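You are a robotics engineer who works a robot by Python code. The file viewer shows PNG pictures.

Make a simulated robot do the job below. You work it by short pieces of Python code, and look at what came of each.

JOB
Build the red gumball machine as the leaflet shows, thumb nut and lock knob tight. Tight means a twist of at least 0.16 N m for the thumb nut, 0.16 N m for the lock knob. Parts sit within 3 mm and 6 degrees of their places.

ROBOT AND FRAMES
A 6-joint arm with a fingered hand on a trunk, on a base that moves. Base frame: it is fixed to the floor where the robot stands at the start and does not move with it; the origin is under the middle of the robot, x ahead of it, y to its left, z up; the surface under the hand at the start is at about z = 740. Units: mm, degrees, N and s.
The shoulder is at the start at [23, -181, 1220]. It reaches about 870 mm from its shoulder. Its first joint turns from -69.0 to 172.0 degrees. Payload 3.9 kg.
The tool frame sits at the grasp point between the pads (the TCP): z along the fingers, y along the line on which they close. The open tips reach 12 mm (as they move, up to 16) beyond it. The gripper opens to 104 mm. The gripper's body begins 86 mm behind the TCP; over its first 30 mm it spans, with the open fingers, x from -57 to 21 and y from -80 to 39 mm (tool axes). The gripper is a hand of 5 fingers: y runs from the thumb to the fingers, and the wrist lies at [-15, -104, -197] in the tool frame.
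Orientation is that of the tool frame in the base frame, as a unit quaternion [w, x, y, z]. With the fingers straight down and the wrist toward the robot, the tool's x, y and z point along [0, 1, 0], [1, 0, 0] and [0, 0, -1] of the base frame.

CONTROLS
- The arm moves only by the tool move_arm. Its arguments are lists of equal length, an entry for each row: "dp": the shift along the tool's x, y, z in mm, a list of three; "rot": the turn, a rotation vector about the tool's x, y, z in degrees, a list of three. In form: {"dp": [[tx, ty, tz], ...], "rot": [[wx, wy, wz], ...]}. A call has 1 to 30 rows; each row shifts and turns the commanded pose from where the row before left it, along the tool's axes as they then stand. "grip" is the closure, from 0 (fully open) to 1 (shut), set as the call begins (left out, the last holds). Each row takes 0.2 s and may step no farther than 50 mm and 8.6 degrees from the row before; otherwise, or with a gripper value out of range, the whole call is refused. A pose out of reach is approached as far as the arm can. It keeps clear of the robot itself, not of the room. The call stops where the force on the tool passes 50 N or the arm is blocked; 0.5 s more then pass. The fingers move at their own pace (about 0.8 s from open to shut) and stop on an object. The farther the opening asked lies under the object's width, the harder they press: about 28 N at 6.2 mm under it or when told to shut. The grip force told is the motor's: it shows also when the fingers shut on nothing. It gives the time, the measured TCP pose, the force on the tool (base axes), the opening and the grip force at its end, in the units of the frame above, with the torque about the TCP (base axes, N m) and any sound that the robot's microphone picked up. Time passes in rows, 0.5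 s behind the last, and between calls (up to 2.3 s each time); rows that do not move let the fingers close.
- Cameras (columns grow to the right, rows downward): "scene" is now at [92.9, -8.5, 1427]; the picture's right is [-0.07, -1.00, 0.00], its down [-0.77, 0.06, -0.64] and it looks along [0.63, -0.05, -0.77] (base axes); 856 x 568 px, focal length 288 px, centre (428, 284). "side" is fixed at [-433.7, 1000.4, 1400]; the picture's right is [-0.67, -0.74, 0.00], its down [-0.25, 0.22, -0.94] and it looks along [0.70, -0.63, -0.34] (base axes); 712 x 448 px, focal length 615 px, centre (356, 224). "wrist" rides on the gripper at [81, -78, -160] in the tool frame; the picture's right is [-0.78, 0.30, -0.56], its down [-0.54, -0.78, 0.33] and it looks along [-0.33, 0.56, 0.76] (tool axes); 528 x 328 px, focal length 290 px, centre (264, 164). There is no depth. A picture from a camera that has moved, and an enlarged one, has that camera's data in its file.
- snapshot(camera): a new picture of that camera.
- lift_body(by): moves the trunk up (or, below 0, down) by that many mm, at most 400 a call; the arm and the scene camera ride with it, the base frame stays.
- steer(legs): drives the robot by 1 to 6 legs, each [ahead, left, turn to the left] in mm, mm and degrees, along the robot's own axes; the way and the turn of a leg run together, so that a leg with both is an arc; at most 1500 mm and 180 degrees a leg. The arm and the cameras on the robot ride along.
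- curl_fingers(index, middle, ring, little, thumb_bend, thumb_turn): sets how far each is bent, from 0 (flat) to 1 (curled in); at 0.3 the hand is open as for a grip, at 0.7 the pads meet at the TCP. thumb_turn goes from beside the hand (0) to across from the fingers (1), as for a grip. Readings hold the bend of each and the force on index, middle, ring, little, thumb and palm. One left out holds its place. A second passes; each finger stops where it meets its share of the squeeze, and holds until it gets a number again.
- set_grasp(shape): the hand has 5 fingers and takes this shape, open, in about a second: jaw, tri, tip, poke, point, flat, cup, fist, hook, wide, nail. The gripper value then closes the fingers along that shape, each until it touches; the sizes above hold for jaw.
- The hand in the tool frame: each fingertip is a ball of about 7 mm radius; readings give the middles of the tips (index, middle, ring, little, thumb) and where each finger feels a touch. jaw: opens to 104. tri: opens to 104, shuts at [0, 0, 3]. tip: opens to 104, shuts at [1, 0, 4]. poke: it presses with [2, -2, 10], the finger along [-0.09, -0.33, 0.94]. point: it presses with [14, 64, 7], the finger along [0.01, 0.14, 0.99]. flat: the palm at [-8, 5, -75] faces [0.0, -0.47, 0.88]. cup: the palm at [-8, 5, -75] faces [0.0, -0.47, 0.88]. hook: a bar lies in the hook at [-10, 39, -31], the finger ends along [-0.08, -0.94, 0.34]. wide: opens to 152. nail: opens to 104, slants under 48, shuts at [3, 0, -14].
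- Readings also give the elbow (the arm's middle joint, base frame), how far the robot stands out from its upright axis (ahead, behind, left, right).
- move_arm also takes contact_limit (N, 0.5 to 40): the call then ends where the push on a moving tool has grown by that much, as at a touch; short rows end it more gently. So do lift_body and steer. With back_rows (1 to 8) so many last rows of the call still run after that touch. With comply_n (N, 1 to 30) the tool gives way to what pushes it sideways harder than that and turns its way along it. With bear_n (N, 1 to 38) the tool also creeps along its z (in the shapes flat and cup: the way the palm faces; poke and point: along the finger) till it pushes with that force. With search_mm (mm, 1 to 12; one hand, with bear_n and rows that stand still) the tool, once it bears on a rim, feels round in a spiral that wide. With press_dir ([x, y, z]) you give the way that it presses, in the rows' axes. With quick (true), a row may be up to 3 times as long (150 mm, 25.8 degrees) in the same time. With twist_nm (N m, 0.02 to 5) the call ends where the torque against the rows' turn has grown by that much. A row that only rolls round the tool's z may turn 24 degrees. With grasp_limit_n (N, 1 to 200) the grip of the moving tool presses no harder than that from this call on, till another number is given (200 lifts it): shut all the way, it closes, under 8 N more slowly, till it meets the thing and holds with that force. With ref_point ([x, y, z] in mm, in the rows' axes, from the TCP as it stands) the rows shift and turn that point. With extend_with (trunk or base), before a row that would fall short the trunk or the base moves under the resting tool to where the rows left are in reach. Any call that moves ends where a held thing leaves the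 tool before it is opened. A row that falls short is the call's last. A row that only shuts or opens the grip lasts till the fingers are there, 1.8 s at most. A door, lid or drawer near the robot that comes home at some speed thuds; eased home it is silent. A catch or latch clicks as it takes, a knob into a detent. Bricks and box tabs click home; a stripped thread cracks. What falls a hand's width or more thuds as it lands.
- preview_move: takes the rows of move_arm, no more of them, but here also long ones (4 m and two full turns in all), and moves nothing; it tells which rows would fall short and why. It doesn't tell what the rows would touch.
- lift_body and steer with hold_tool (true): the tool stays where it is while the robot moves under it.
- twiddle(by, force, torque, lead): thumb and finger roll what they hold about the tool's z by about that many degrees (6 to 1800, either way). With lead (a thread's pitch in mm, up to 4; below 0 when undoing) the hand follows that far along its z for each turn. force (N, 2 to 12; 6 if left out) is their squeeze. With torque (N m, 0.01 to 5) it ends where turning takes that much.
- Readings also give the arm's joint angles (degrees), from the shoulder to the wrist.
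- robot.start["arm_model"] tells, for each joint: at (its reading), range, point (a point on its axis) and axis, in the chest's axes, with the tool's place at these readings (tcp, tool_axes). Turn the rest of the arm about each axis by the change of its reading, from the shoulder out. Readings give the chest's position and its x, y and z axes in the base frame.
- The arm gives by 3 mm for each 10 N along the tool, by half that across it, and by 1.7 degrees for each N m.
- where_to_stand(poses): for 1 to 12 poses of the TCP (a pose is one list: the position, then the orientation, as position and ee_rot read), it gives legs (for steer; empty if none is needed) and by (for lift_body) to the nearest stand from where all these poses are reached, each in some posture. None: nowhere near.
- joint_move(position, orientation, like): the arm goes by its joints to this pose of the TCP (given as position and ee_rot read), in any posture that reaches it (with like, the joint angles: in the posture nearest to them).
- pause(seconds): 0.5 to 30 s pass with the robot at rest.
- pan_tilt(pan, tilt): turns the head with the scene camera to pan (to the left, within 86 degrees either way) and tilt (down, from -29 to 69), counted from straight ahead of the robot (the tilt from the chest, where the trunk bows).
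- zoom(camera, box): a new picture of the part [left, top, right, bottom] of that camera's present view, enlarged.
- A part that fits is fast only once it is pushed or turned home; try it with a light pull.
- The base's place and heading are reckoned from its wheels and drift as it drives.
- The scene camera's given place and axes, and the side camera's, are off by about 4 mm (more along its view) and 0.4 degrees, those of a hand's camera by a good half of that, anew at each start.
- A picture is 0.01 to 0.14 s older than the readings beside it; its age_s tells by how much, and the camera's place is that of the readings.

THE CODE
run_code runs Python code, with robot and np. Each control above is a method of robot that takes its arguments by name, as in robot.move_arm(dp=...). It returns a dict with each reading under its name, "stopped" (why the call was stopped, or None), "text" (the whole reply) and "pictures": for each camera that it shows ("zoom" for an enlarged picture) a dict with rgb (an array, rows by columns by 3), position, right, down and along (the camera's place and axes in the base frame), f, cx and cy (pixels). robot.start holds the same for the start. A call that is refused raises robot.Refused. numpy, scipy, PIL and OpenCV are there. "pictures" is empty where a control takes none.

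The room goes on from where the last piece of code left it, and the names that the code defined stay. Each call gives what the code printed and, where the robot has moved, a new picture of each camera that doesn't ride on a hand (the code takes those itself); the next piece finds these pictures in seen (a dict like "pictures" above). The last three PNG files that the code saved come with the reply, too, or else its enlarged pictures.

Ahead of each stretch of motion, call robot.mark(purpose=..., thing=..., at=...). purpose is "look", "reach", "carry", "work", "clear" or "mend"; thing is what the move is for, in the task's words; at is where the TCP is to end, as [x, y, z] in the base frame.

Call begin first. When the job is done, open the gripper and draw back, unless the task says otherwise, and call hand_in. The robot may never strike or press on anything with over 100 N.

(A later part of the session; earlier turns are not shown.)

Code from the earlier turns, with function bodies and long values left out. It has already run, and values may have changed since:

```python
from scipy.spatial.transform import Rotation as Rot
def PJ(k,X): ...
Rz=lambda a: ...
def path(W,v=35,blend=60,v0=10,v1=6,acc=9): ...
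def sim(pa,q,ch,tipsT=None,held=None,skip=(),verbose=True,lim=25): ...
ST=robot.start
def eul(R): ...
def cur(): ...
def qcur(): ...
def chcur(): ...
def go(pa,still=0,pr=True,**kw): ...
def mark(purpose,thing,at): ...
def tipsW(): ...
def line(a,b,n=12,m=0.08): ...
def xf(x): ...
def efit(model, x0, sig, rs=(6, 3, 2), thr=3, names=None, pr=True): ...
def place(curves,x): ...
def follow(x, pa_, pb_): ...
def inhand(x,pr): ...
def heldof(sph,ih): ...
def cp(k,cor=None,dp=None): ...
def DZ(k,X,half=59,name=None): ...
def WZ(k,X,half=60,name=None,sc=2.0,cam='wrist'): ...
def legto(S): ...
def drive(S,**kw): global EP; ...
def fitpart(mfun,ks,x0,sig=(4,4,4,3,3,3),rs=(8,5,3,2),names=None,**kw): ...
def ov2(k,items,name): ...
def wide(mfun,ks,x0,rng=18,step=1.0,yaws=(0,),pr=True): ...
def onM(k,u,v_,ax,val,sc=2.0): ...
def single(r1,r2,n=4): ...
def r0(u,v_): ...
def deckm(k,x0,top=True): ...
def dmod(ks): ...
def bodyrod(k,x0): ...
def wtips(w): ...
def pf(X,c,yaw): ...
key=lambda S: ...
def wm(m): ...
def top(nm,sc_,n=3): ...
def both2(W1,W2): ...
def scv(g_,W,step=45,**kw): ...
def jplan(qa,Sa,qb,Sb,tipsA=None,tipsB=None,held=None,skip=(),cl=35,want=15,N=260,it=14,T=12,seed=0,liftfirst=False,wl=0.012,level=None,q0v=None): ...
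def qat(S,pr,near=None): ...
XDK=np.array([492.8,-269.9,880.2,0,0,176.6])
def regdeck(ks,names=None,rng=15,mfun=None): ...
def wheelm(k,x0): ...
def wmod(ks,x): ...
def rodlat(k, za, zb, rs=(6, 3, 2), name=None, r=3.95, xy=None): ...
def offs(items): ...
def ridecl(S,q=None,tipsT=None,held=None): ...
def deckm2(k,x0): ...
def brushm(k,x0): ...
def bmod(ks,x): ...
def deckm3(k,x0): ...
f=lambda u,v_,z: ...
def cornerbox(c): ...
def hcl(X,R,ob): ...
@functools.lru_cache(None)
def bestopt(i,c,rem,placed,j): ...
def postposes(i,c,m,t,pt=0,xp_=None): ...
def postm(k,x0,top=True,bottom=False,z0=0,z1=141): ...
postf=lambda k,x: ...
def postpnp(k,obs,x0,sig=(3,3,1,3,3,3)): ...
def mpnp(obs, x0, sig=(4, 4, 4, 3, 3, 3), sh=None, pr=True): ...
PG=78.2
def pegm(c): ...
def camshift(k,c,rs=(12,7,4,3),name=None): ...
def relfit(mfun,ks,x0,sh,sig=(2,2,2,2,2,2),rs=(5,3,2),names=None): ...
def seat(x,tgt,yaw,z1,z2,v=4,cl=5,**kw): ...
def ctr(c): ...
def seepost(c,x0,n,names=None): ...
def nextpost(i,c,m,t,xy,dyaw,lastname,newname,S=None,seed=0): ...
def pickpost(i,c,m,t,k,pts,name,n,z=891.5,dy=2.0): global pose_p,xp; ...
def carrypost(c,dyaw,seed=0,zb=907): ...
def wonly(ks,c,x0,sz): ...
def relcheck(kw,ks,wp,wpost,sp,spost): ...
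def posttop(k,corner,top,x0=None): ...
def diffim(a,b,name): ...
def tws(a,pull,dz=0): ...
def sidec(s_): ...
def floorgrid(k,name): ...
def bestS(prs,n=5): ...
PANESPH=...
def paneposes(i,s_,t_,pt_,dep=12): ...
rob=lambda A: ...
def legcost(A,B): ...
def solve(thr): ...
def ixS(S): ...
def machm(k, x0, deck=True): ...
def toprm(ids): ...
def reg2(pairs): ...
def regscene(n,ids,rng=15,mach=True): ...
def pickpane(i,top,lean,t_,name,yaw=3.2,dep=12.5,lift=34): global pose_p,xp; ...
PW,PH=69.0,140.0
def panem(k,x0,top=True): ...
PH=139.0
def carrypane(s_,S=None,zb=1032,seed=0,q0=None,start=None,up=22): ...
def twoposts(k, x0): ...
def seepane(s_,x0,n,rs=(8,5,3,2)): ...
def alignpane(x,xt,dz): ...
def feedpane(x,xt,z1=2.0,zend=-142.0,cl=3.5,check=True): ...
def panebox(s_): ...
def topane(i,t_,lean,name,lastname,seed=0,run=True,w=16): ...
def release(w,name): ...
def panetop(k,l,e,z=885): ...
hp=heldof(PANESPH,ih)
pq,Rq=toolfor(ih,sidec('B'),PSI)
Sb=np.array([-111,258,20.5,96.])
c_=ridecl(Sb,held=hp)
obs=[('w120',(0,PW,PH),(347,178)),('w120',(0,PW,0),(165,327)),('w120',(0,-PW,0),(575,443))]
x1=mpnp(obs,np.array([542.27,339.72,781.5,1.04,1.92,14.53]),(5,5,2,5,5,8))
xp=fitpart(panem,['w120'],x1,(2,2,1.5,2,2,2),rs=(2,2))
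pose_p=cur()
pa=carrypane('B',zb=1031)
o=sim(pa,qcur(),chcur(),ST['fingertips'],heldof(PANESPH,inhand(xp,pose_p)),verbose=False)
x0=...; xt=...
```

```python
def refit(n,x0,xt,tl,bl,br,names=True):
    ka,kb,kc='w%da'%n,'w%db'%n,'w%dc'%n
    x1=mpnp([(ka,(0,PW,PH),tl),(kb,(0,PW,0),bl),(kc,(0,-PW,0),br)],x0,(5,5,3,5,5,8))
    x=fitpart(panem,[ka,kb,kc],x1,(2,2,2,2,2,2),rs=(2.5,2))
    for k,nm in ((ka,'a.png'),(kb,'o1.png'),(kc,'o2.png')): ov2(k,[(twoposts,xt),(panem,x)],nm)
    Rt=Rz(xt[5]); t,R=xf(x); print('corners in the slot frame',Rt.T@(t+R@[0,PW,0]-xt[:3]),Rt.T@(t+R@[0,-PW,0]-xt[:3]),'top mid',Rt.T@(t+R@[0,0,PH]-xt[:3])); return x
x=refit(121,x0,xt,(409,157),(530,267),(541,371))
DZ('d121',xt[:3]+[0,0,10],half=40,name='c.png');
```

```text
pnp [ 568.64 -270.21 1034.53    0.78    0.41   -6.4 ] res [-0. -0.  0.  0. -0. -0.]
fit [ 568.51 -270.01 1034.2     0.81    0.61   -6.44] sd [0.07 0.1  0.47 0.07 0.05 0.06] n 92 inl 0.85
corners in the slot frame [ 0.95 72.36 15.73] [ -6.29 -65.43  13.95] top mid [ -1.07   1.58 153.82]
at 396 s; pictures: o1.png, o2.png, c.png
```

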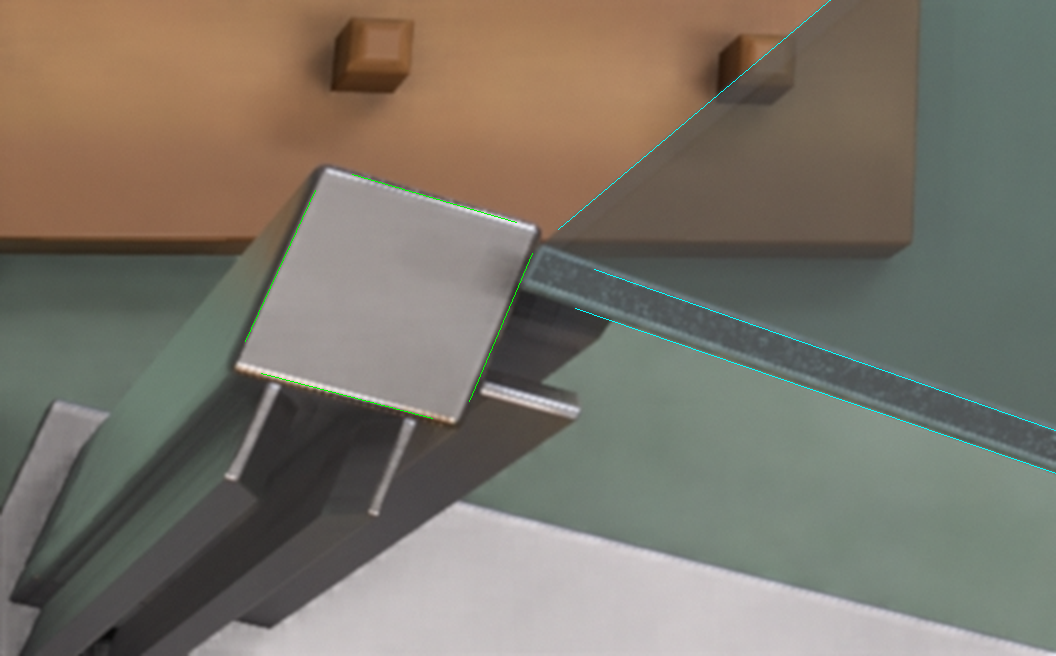

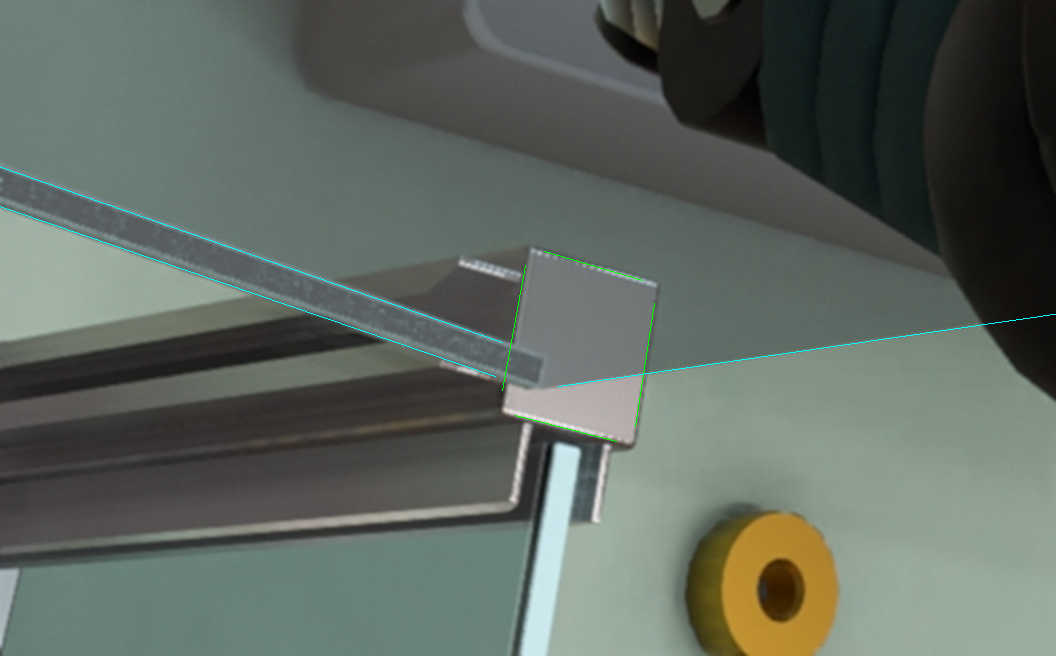

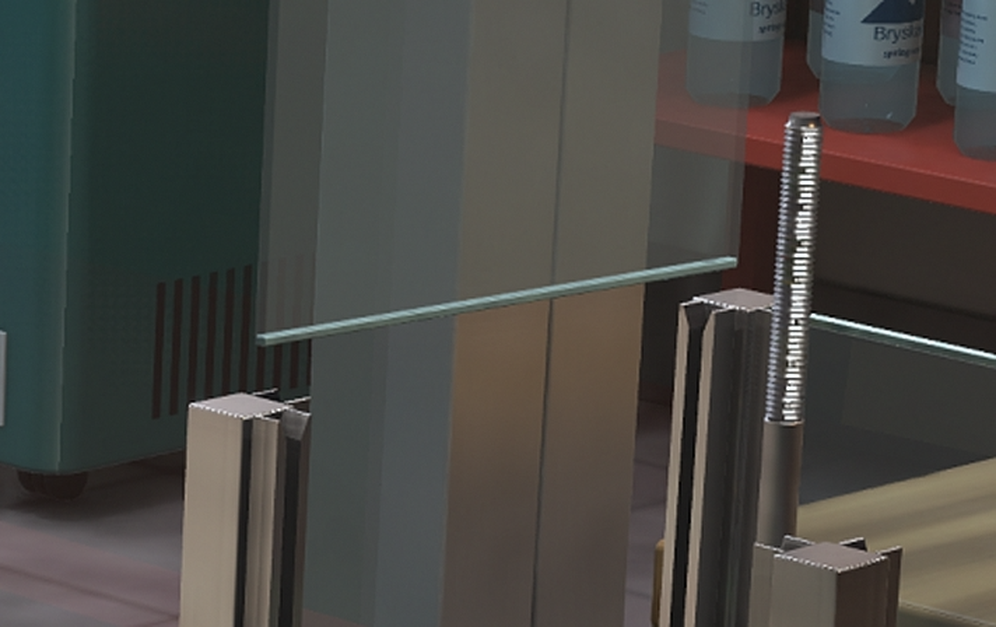

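```python
def sidecheck(k,x,xt,pl,cl_,pr_,cr):
    t,R=xf(x); Rt=Rz(xt[5])
    print('L',PJ(k,t+R@[0,PW,0])-PJ(k,xt[:3]+Rt@[0,PG,0]),np.subtract(cl_,pl),'R',PJ(k,t+R@[0,-PW,0])-PJ(k,xt[:3]+Rt@[0,-PG,0]),np.subtract(cr,pr_),'px/mm',np.linalg.norm(PJ(k,xt[:3])-PJ(k,xt[:3]+[0,0,1])))
sidecheck('d121',x,xt,(238,405),(261,341),(738,298),(733,263))
cam=cp('w121a')['position']; u=(x[:3]-cam)/abs((x[:3]-cam)[2])
for dz in (1,2): sidecheck('d121',x+np.r_[u*dz,0,0,0],xt,(238,405),(261,341),(738,298),(733,263))
```

```text
L [[ 19.75 -79.19]] [ 23 -64] R [[-12.53 -49.54]] [ -5 -35] px/mm 4.594769333791744
L [[ 19.98 -74.9 ]] [ 23 -64] R [[-12.5  -45.41]] [ -5 -35] px/mm 4.594769333791744
L [[ 20.22 -70.62]] [ 23 -64] R [[-12.47 -41.29]] [ -5 -35] px/mm 4.594769333791744
at 396 s; pictures: none, as the robot has not moved
```

```python
x=x+np.r_[u*3.2,0,0,0]
pr=cur(); p1,R1=alignpane(x,xt,4.5); print(p1-pr[0],eul(R1))
r=go(path([pr,(p1,R1)],v=5,v0=3,v1=3,acc=2),contact_limit=3.5); x0=follow(x,pr,cur())
x,xt=seepane('B',x0,122); DZ('d122',xt[:3]+[0,0,10],half=40,name='c.png');
```

```text
[ 0.51 -0.48 -7.08] [-11.72  -4.44   2.93]
t 397.1 p [ 572.9 -273.5 1155.2] ytp [-11.6  -4.5   2.8] F [-0.5, 0.2, -0.8] M [0.0, -0.03, 0.03] w 0.0 ff [10.5, 6.8, 0.0, 0.1, 17.1, 0.0]  
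fit [ 570.66 -275.1  1019.03    0.03   -0.02   -3.38] sd [0.06 0.05 0.22 0.11 0.1  0.04] n 94 inl 0.71
fit [ 569.1  -275.51 1026.77   -0.71    0.45   -5.1 ] sd [0.08 0.1  0.33 0.06 0.04 0.03] n 93 inl 0.83
corners in the slot frame [ 0.53 68.46  6.85] [ -3.6  -69.46   8.64] top mid [ -0.55   1.27 146.73]
at 397 s; pictures: scene, side, o1.png, o2.png, c.png
```

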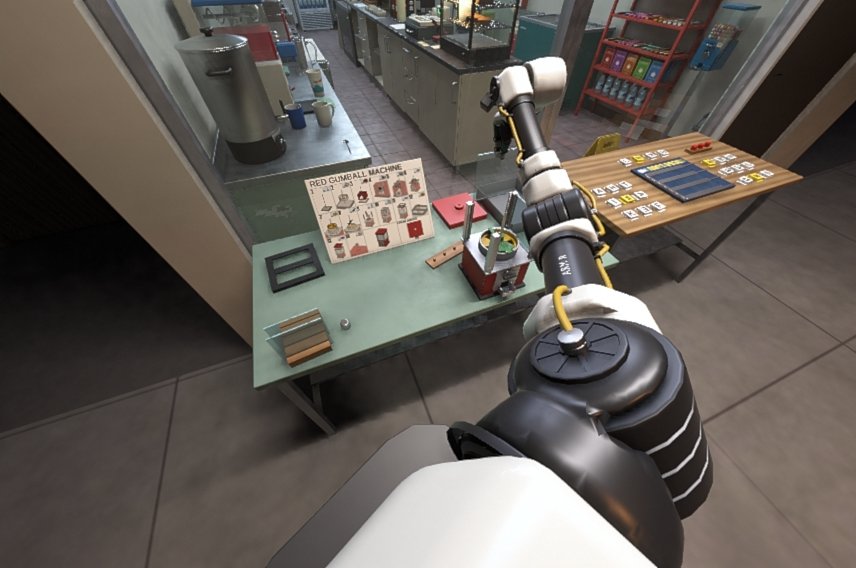

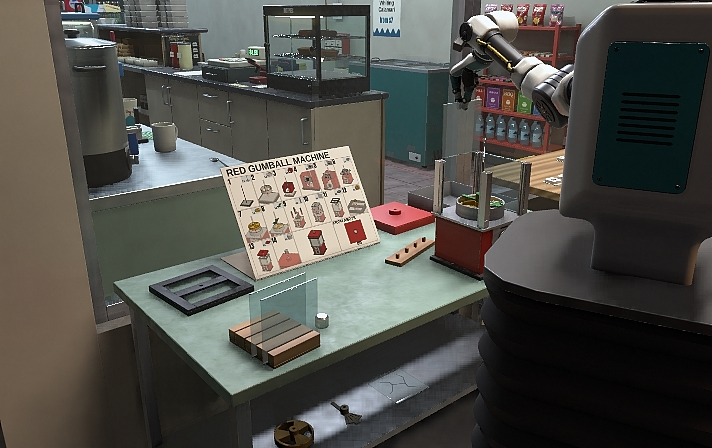

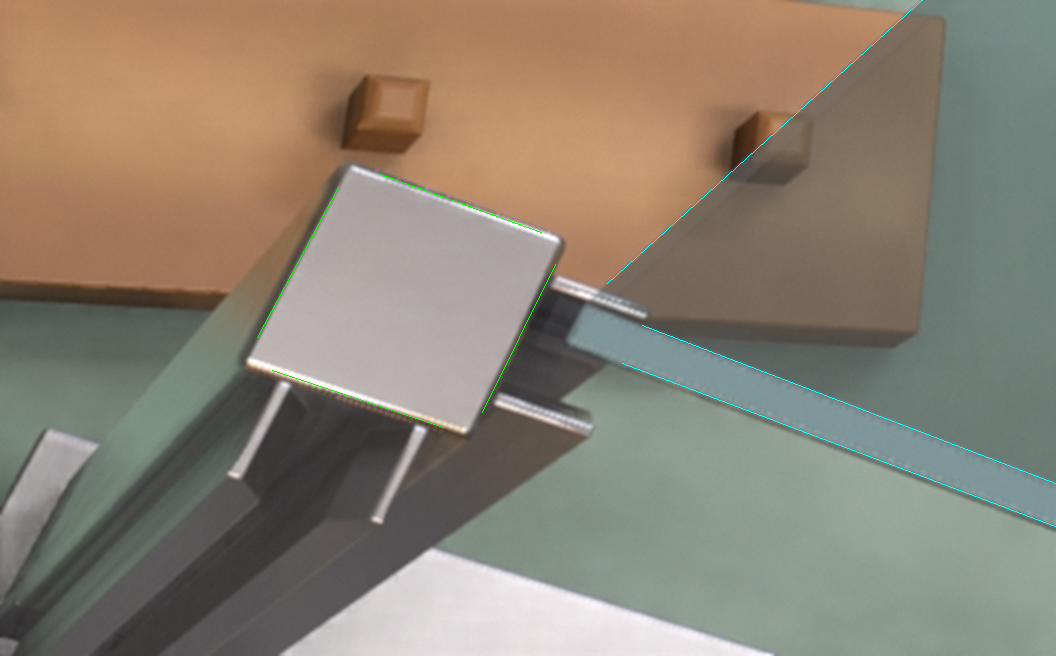

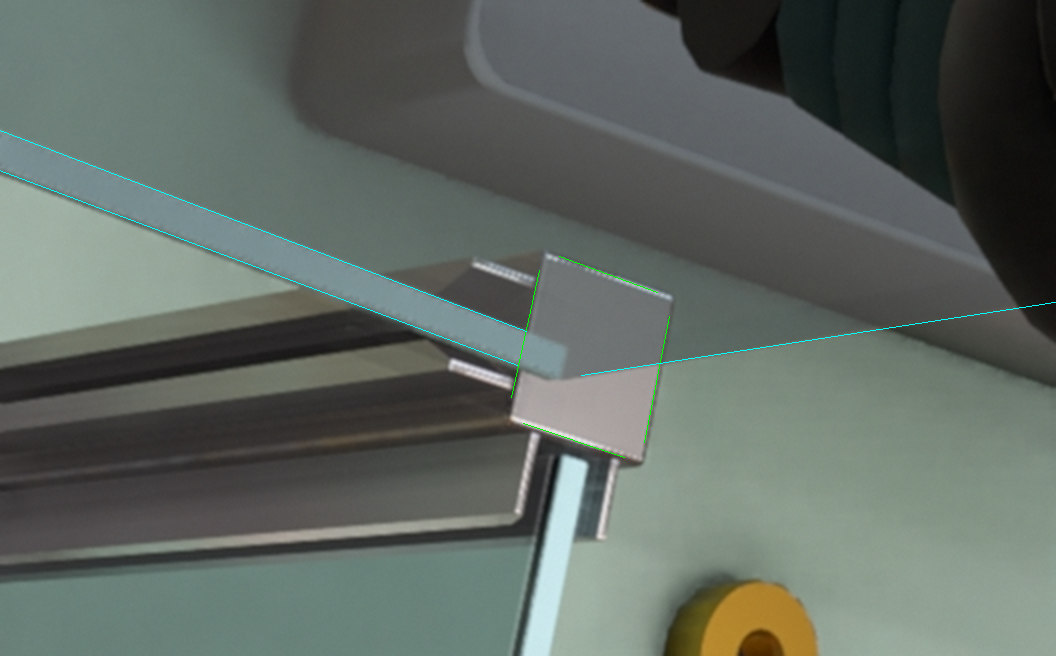

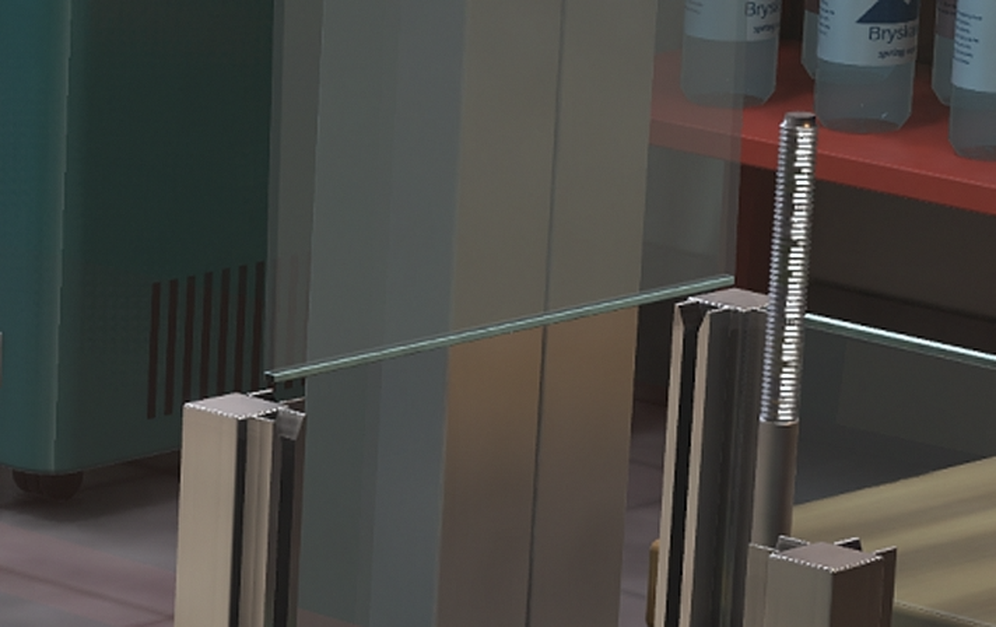

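```python
cam=cp('w122a')['position']; u=(x[:3]-cam)/abs((x[:3]-cam)[2]); print(u)
for dz in (0,2): sidecheck('d122',x+np.r_[u*dz,0,0,0],xt,(233,405),(269,375),(733,298),(730,280))
x_=x+np.r_[u*2.2,0,0,0]; t,R=xf(x_); Rt=Rz(xt[5]); print(Rt.T@(t+R@[0,PW,0]-xt[:3]),Rt.T@(t+R@[0,-PW,0]-xt[:3]))
```

```text
[ 0.23 -0.39 -1.  ]
L [[ 32.41 -39.68]] [ 36 -30] R [[-11.22 -30.25]] [ -3 -18] px/mm 4.592386797513071
L [[ 32.72 -31.25]] [ 36 -30] R [[-11.33 -22.12]] [ -3 -18] px/mm 4.592386797513071
[ 1.09 67.64  4.65] [ -3.05 -70.28   6.44]
at 397 s; pictures: none, as the robot has not moved
```

```python
x_=x+np.r_[u*2.4,0,0,-0.4]
x0=feedpane(x_,xt,z1=2.2,zend=-141.5)
WZ('w123',x0[:3]+[0,0,90],half=200,name='a.png'); DZ('d123',XDK[:3]+[0,0,80],half=75,name='c.png');
```

```text
shift [-0.1 -0.2 -3.1]
rows 27 err 0.0 dq 1 |q6| 57 self 197 marg [100.  78.  48. 122.  41. 169.] end [ 34.  55.  50.  41. -57.  -3.] {'arm': {}, 'hand': {'rod': 12.6}}
t 399.8 p [ 573.3 -273.9 1141.5] ytp [-9.7 -4.2  3.4] F [-0.4, -0.2, 0.5] M [-0.07, 0.01, -0.01] w 0.0 ff [10.1, 7.3, 0.1, 0.1, 17.4, 0.1] STOP:stopped in row 11: the force on the tool changed by as much as was asked; the commanded pose now lies on the r 
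bottom at [ 0.9 -1.2 -8.4] [-0.48 -0.17 -3.59]
at 400 s; pictures: scene, side, a.png, c.png
```

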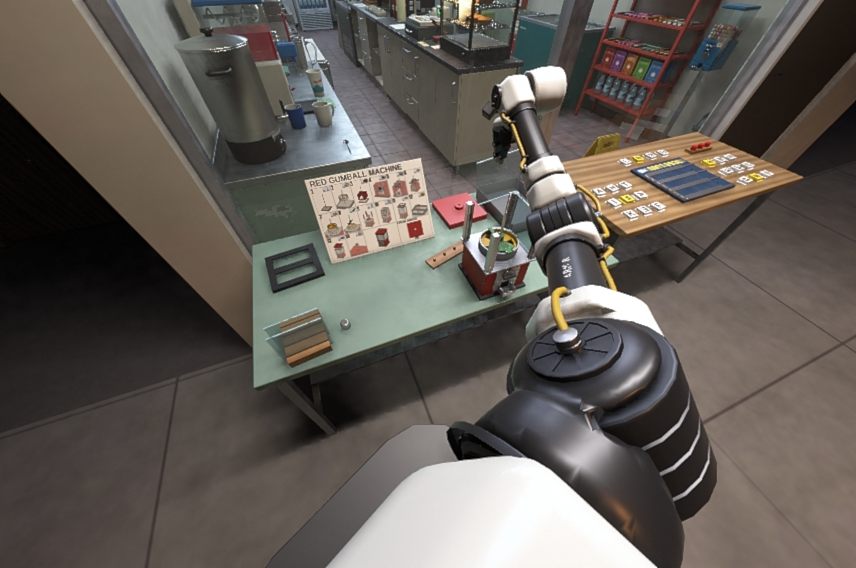

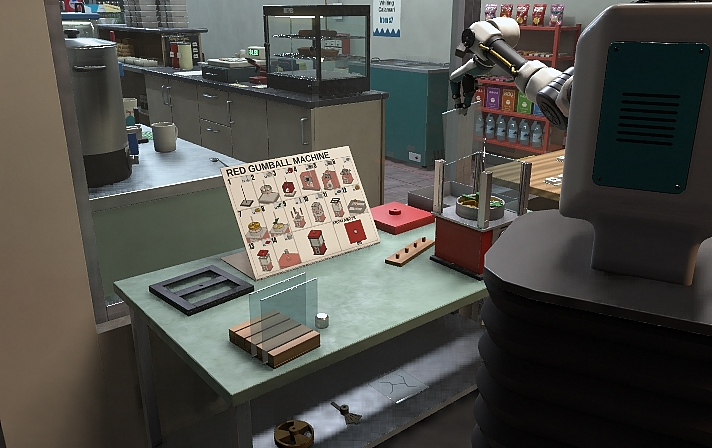

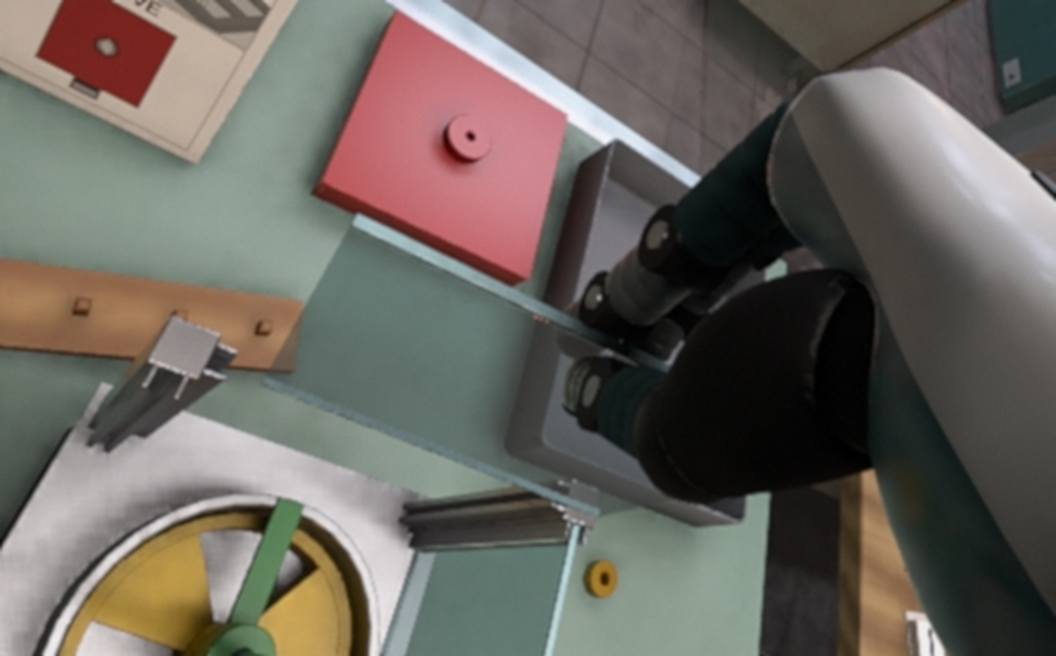

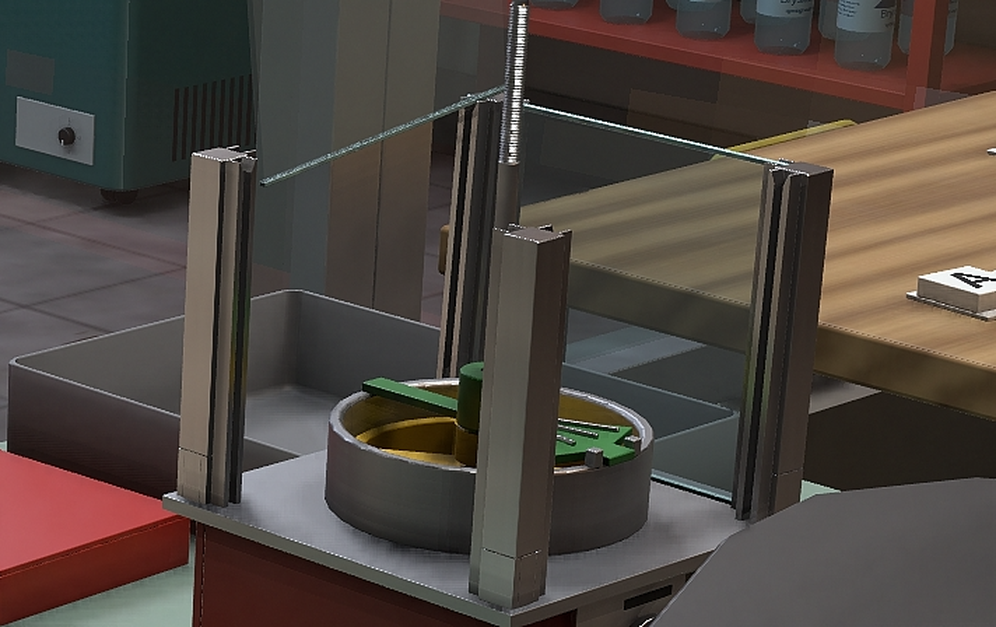

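```python
n=124; ka,kb,kc='w%da'%n,'w%db'%n,'w%dc'%n
x1=mpnp([('w123',(0,PW,PH),(356,221)),('w123',(0,PW,0),(265,383)),('w123',(0,-PW,0),(598,514))],x0+[0,-15,0,-8,0,0],(8,8,3,8,8,8))
t,R=xf(x1); WZ(ka,x1[:3]+[0,0,50],half=170); WZ(kb,t+R@[0,PW+5,0],half=44); WZ(kc,t+R@[0,-PW+5,0],half=44)
xt=fitpart(twoposts,[ka,kb,kc],xt,(3,3,2,.1,.1,1),rs=(8,4,3,2))
x=fitpart(panem,[ka,kb,kc],x1,(2,2,2,2,2,2),rs=(4,3,2))
for k,nm in ((kb,'o1.png'),(kc,'o2.png')): ov2(k,[(twoposts,xt),(panem,x)],nm)
Rt=Rz(xt[5]); t,R=xf(x); print('corners in the slot frame',Rt.T@(t+R@[0,PW,0]-xt[:3]),Rt.T@(t+R@[0,-PW,0]-xt[:3]),'top mid',Rt.T@(t+R@[0,0,PH]-xt[:3]))
print('tips in pane',[(R.T@(np.array(a)-t)).round(1) for a in np.array(tipsW())[[0,1,4]]],ST['fingertips'])
DZ('d124',xt[:3]+[0,0,10],half=40,name='c.png');
```

```text
pnp [ 570.81 -294.73 1011.81   -8.9     1.01   -6.07] res [-0. -0.  0.  0. -1. -0.]
fit [ 570.62 -274.94 1022.47    0.01   -0.01   -3.47] sd [0.14 0.05 0.5  0.1  0.1  0.03] n 73 inl 0.79
fit [ 570.15 -292.59 1016.34   -8.59    0.42   -5.86] sd [0.08 0.12 0.32 0.07 0.05 0.05] n 89 inl 0.87
corners in the slot frame [  3.49  50.53 -16.43] [ -2.29 -85.8    4.18] top mid [  0.35   3.14 131.31]
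tips in pane [array([  7.4,   7.7, 123. ]), array([  7.1, -10. , 122.2]), array([ -5.3,   0.6, 123.8])] [[7.7, 4.4, 4.3], [-10.0, 5.4, 3.8], [-25.1, -5.1, -66.2], [-36.8, -4.8, -71.2], [-0.2, -7.7, 2.5]]
at 400 s; pictures: o1.png, o2.png, c.png
```

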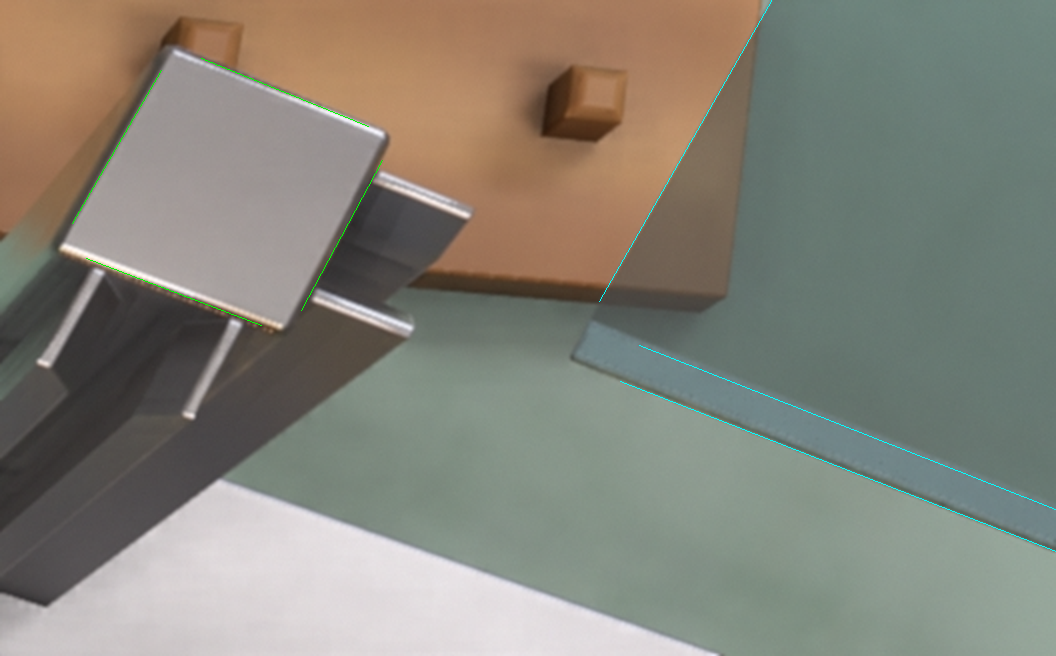

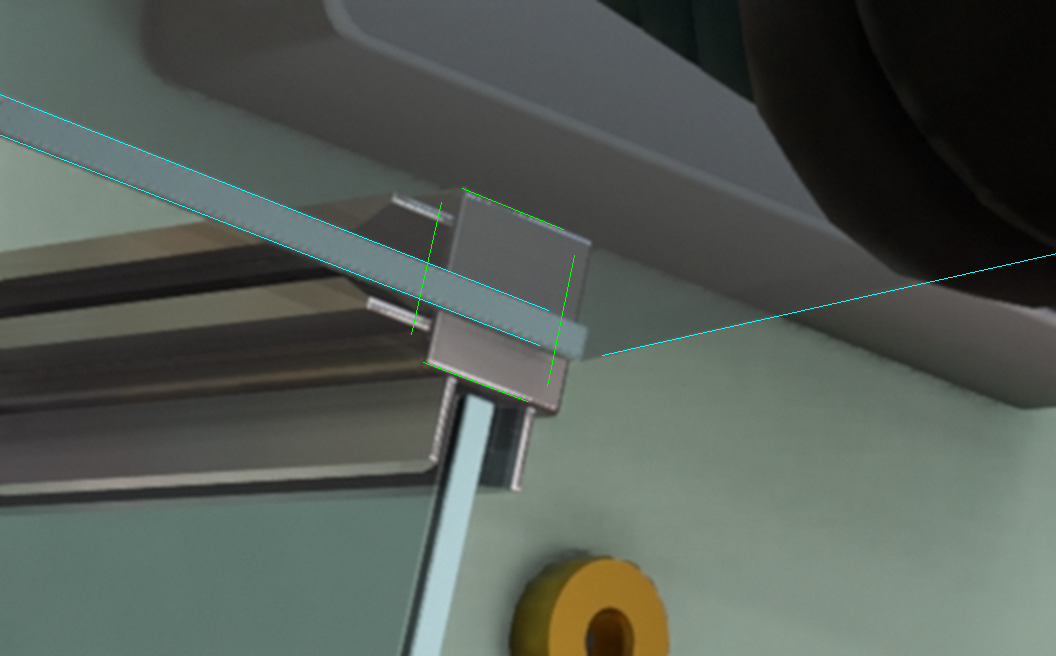

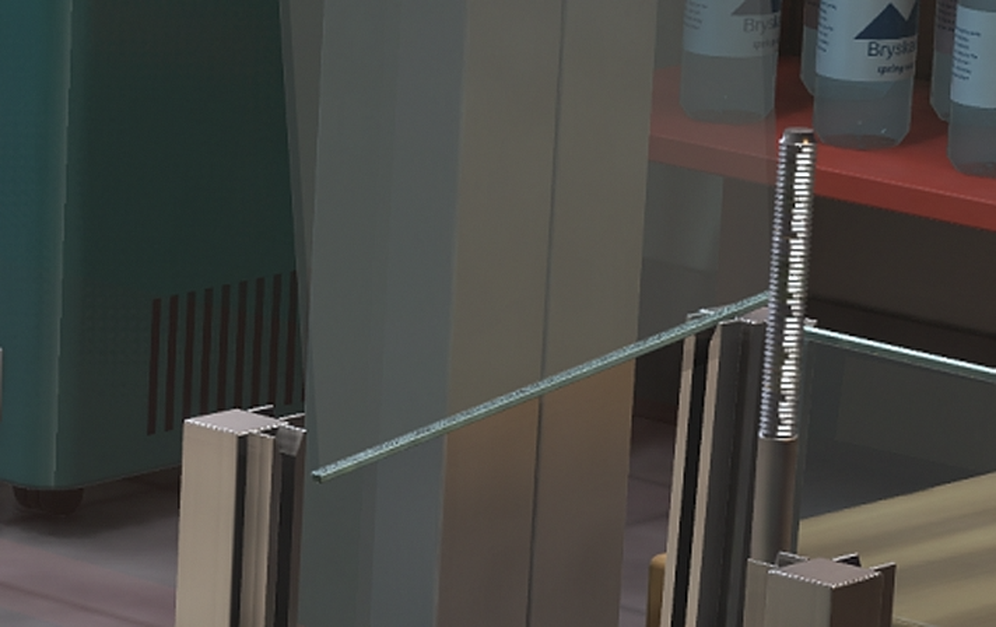

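```python
def slotpose(ih,xt,yl,zl,ang,dx=0,dyaw=0):
    # pane with its +y lower corner at (dx,yl,zl) of the slot frame, turned in its plane by ang (that corner lower)
    Rt=Rz(xt[5]); Rp=Rz(xt[5]+dyaw)@Rot.from_euler('x',-ang,degrees=True).as_matrix(); t=xt[:3]+Rt@[dx,yl,zl]-Rp@[0,PW,0]; R=Rp@ih[1].T
    return t-R@ih[0],R
def showslot(x,xt):
    Rt=Rz(xt[5]); t,R=xf(x); print('corners',(Rt.T@(t+R@[0,PW,0]-xt[:3])).round(1),(Rt.T@(t+R@[0,-PW,0]-xt[:3])).round(1),'top mid',(Rt.T@(t+R@[0,0,PH]-xt[:3])).round(1))
mark('mend','second pane',cur()[0]+[0,0,15])
xt=np.array([570.7,-275.0,1021.2,0,0,-3.45]); x_=x+[0.3,-0.4,-2.2,0,0,0]; showslot(x_,xt)
pr=cur(); ih=inhand(x_,pr); p1,R1=slotpose(ih,xt,66.5,4.5,3,dyaw=0.5); print(p1-pr[0],eul(R1))
pa=path([pr,(pr[0]+[0,0,13],pr[1],6),(p1,R1)],v=5,v0=3,v1=3,acc=2)
for p_,R_ in zip(*pa): showslot(follow(x_,pr,(p_,R_)),xt)
o=sim(pa,qcur(),chcur(),ST['fingertips'])
p2,R2=slotpose(ih,xt,69,-141,0); o2=sim(path([(p1,R1),(p1+[0,0,-15],R2),(p2,R2)]),o['q'],chcur(),ST['fingertips'])
```

```text
corners [  3.7  50.2 -17.4] [ -2.1 -86.1   3.2] top mid [  0.6   2.8 130.4]
[ 0.13  3.14 16.43] [-7.1   1.37  2.52]
corners [  3.7  50.2 -17.4] [ -2.1 -86.1   3.2] top mid [  0.6   2.8 130.4]
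corners [  3.7  50.2 -13.4] [ -2.1 -86.1   7.2] top mid [  0.6   2.8 134.3]
corners [ 3.7 50.3 -8.5] [ -2.1 -86.1  12. ] top mid [  0.6   2.8 139.2]
corners [ 3.4 51.9 -3.9] [ -1.7 -84.7  15.3] top mid [  0.6   3.  143.3]
corners [ 2.9 54.1 -2.4] [ -1.3 -82.8  15.1] top mid [  0.6   3.3 144.2]
corners [ 2.4 56.2 -1.3] [ -0.8 -80.8  14.5] top mid [  0.6   3.6 144.7]
corners [ 2.  58.4 -0.1] [ -0.4 -78.9  13.9] top mid [  0.6   3.8 145.2]
corners [ 1.5 60.6  1.1] [  0.1 -76.9  13.3] top mid [  0.5   4.1 145.6]
corners [ 0.9 62.7  2.3] [  0.5 -74.9  12.7] top mid [  0.5   4.4 146.1]
corners [ 0.4 64.8  3.5] [  0.9 -72.9  12.1] top mid [  0.5   4.7 146.6]
corners [ 0.  66.5  4.5] [  1.2 -71.3  11.7] top mid [  0.5   4.9 146.9]
rows 10 err 0.0 dq 1 |q6| 74 self 213 marg [113.  82.  47. 124.  38. 163.] end [ 56.  59.  49.  40. -77.  -9.] {'arm': {}, 'hand': {}}
rows 7 err 0.0 dq 4 |q6| 59 self 207 marg [110.  79.  35. 114.  38. 157.] end [ 45.  56.  37.  50. -59. -15.] {'arm': {}, 'hand': {'rod': 15.1, 'cpostBR': 23.7}}
at 400 s; pictures: none, as the robot has not moved
```

```python
pa=path([pr,(pr[0]+[0,0,15],pr[1],6),(p1,R1)],v=6,v0=3,v1=3,acc=2)
r=go(pa,contact_limit=4); x0=follow(x_,pr,cur()); showslot(x0,xt)
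x,xt=seepane('B',x0,125); ov2('w125a',[(twoposts,xt),(panem,x)],'a.png'); DZ('d125',xt[:3]+[0,0,10],half=40,name='c.png');
```

```text
t 402.3 p [ 572.3 -270.9 1157.1] ytp [-7.   1.8  2.5] F [0.1, 0.7, -1.5] M [0.02, -0.05, 0.01] w 0.0 ff [9.9, 6.9, 0.1, 0.1, 16.6, 0.1]  
corners [-1.2 67.2  4.1] [  0.2 -70.6  10.3] top mid [ -0.6   4.6 146.1]
fit [ 569.29 -274.46 1021.72    1.77    0.     -2.98] sd [0.13 0.04 0.46 0.29 0.1  0.08] n 94 inl 0.81
fit [ 567.35 -274.32 1034.65   -1.26    0.13   -2.94] sd [0.3  0.62 1.21 0.24 0.16 0.08] n 71 inl 0.75
corners in the slot frame [-1.99 69.02 11.41] [ -1.89 -68.94  14.46] top mid [ -1.78   3.1  151.9 ]
at 402 s; pictures: scene, side, o2.png, a.png, c.png
```

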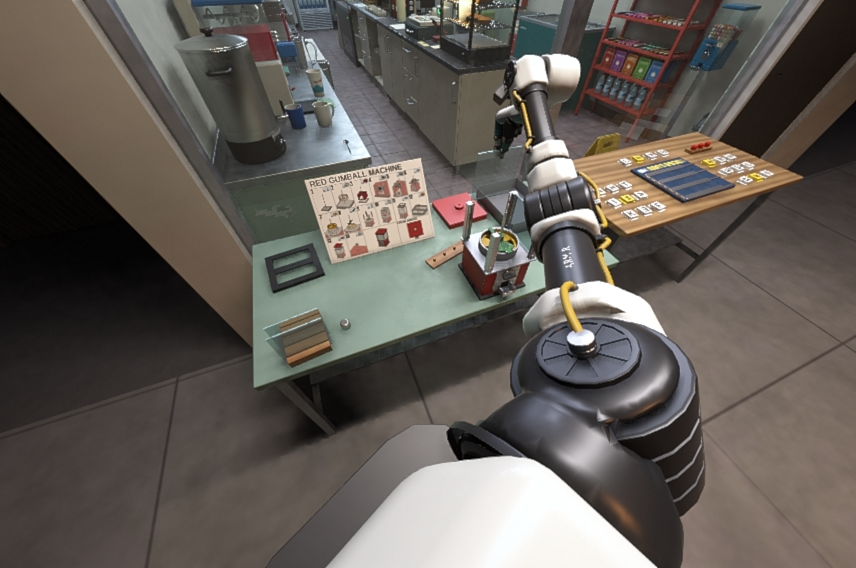

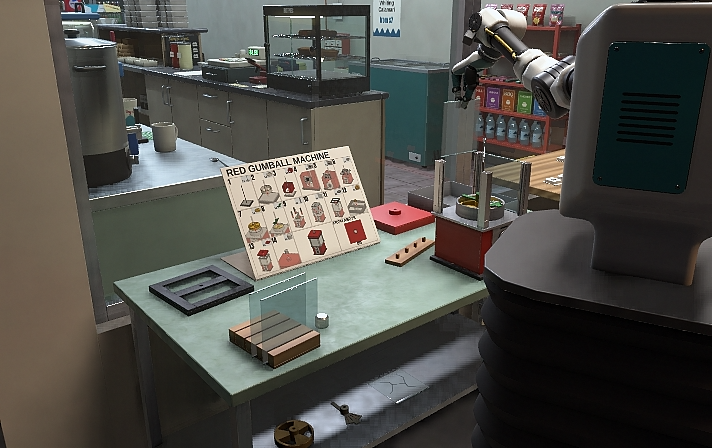

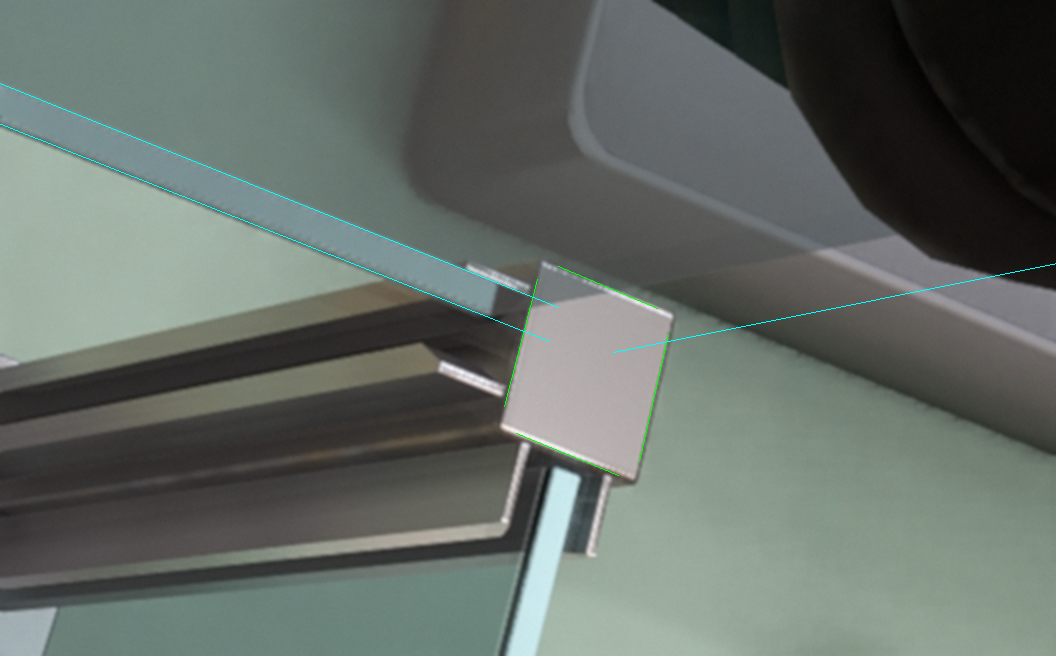

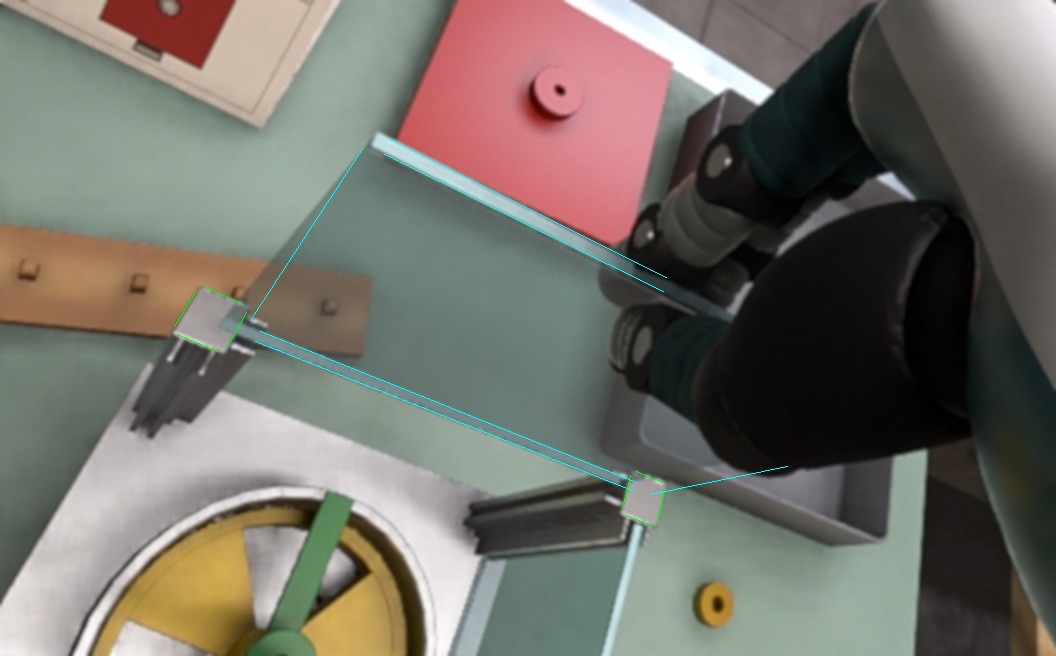

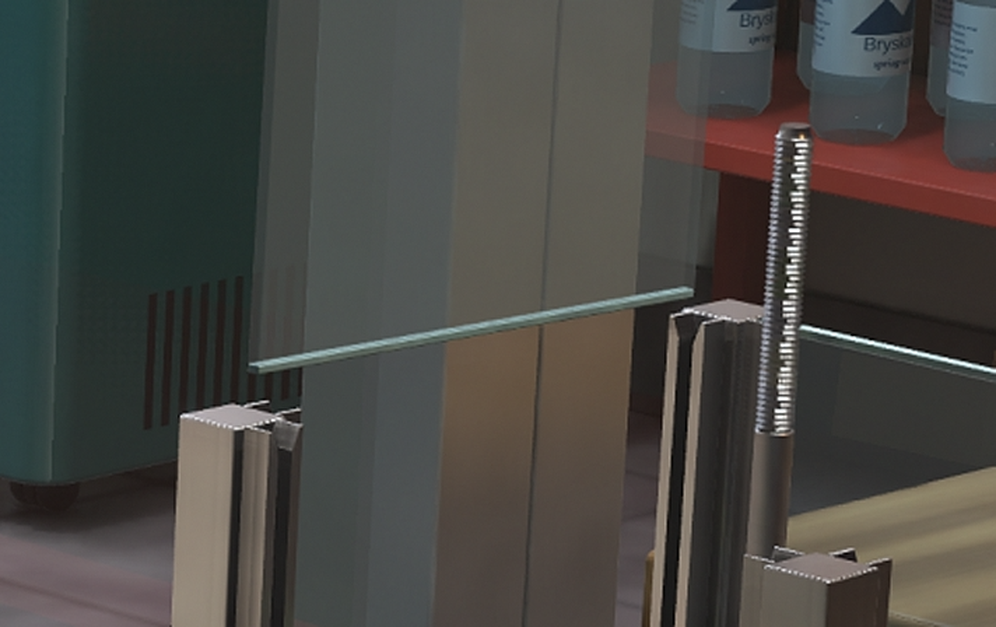

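```python
def onepost(k,x0):
    V=np.array([[1,1],[-1,1],[-1,-1],[1,-1]])*7.6; return [line([*V[j],0],[*V[(j+1)%4],0],7,.12) for j in range(4)]
def slotfit(n,xt0,z=1020.6):
    Rt=Rz(xt0[5]); o=[]
    for k,b in (('w%db'%n,1),('w%dc'%n,-1)):
        x_=np.r_[(xt0[:3]+Rt@[0,b*PG,0])[:2],z,0,0,xt0[5]]; x_=wide(onepost,[k],x_,5,0.5,pr=False)
        f=lambda y:{k:place(onepost(k,None),[y[0],y[1],z,0,0,y[2]])}; y=efit(f,[x_[0],x_[1],x_[5]],[3,3,3],rs=(4,3,2),pr=False); o.append(y)
    d_=o[0][:2]-o[1][:2]; print('posts',o,'apart %.1f'%np.linalg.norm(d_))
    return np.r_[(o[0][:2]+o[1][:2])/2,z,0,0,np.degrees(np.arctan2(d_[1],d_[0]))-90]
xt=slotfit(125,np.array([570.0,-275.0,1021.2,0,0,-3.45])); print(xt)
x1=mpnp([('w125a',(0,PW,PH),(377,140)),('w125a',(0,PW,0),(224,324)),('w125c',(0,-PW,0),(493,302))],x0,(5,5,3,5,5,8))
x=fitpart(panem,['w125a','w125b','w125c'],x1,(2,2,2,2,2,2),rs=(3,2)); showslot(x,xt)
ov2('w125b',[(twoposts,xt),(panem,x)],'o1.png')
cam=cp('w125a')['position']; u=(x[:3]-cam)/abs((x[:3]-cam)[2])
for dz in (0,1,2): sidecheck('d125',x+np.r_[u*dz,0,0,0],xt,(231,417),(252,369),(729,309),(690,292))
```

```text
posts [array([ 574.28, -196.5 ,   -2.41]), array([ 564.93, -351.67,   -2.62])] apart 155.5
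[ 569.6  -274.08 1020.6     0.      0.     -3.45]
pnp [ 569.12 -268.83 1028.15    1.57    0.62   -2.13] res [-0. -0.  0.  0.  0. -0.]
fit [ 569.06 -267.77 1029.5     1.7     0.35   -2.1 ] sd [0.07 0.07 0.29 0.06 0.04 0.04] n 91 inl 0.81
corners [-2.5 75.2 10.9] [  0.7 -62.7   6.9] top mid [  0.2   2.2 147.8]
L [[ 21.26 -51.45]] [ 21 -48] R [[-47.67 -21.36]] [-39 -17] px/mm 4.593121138633077
L [[ 20.97 -47.14]] [ 21 -48] R [[-48.12 -17.24]] [-39 -17] px/mm 4.593121138633077
L [[ 20.68 -42.84]] [ 21 -48] R [[-48.57 -13.13]] [-39 -17] px/mm 4.593121138633077
at 402 s; pictures: o1.png
```

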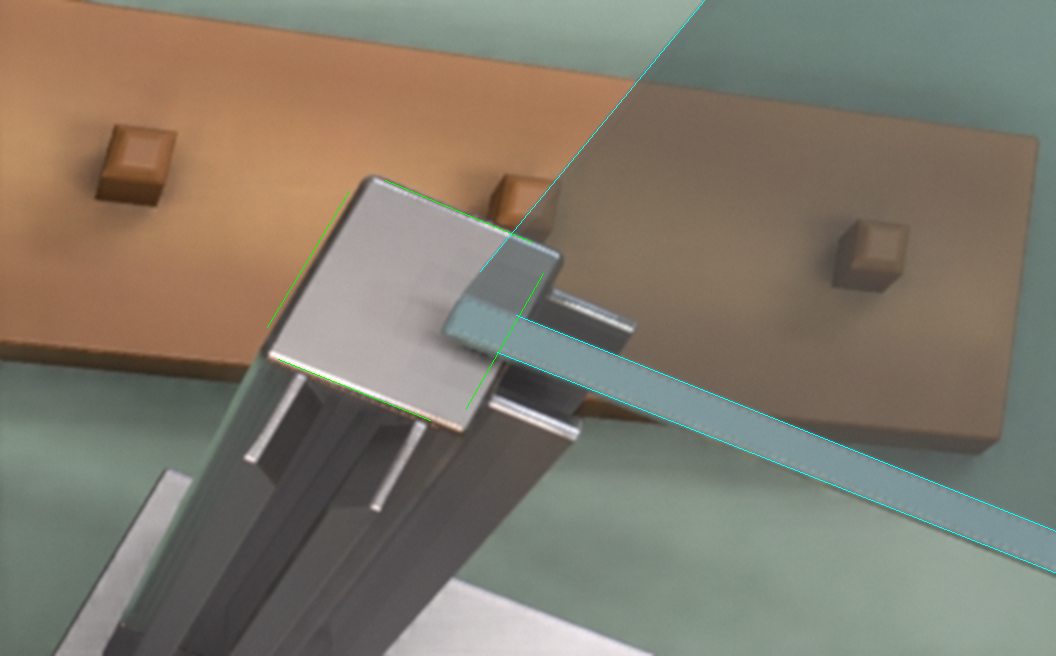

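```python
def slotpose2(ih,xt,sg,yl,zl,ang,dyaw=0):
    # the lower corner on side sg at (0,sg*yl,zl); turned by ang so that this corner is the lower one
    Rt=Rz(xt[5]); Rp=Rz(xt[5]+dyaw)@Rot.from_euler('x',-sg*ang,degrees=True).as_matrix(); t=xt[:3]+Rt@[0,sg*yl,zl]-Rp@[0,sg*PW,0]; R=Rp@ih[1].T
    return t-R@ih[0],R
def feed2(x,xt,sg,dyaw=0,ang=3.0,run=True,stop=None):
    pr=cur(); ih=inhand(x,pr); f=lambda *a:slotpose2(ih,xt,sg,*a,dyaw)
    W=[pr,(*f(66.5,3.0,ang),0.7),(*f(66.5,-3.6,ang),0.7),(*f(70.8,-3.8,ang),0.7),(*f(70.8,-11,ang),1),f(69,-19,0)]
    a=path(W,v=3.6,v0=2.5,v1=3.6,acc=2); b=path([W[-1],f(69,-141.5,0)],v=5.2,v0=4,v1=2.5,acc=1)
    o=sim((np.vstack([a[0],b[0][1:]]),np.vstack([a[1],b[1][1:]])),qcur(),chcur(),ST['fingertips'])
    if o['err']>1 or not run: return x
    r=go(a,contact_limit=3); x0=follow(x,pr,cur()); showslot(x0,xt); return x0,r
mark('carry','second pane',sidec('B')+[0,0,129])
x_=x+np.r_[u*0.9,0,0,0]
x0,r=feed2(x_,xt,-1,dyaw=0.3)
WZ('w126',x0[:3]+[0,0,50],half=170,name='a.png'); DZ('d126',xt[:3]+[0,0,10],half=40,name='c.png');
```

```text
rows 38 err 0.0 dq 2 |q6| 57 self 202 marg [102.  79.  44. 116.  38. 162.] end [ 36.  56.  47.  47. -57.  -7.] {'arm': {}, 'hand': {'rod': 11.3}}
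t 405.5 p [ 572.5 -272.8 1129.8] ytp [-8.1  0.3  3. ] F [-0.2, 0.0, -0.4] M [-0.03, -0.03, -0.02] w 0.0 ff [9.4, 6.9, 0.1, 0.0, 16.0, 0.2]  
corners [  0.2  69.8 -19.1] [  0.9 -68.2 -19.5] top mid [  0.6   0.4 119.7]
at 405 s; pictures: scene, side, a.png, c.png
```

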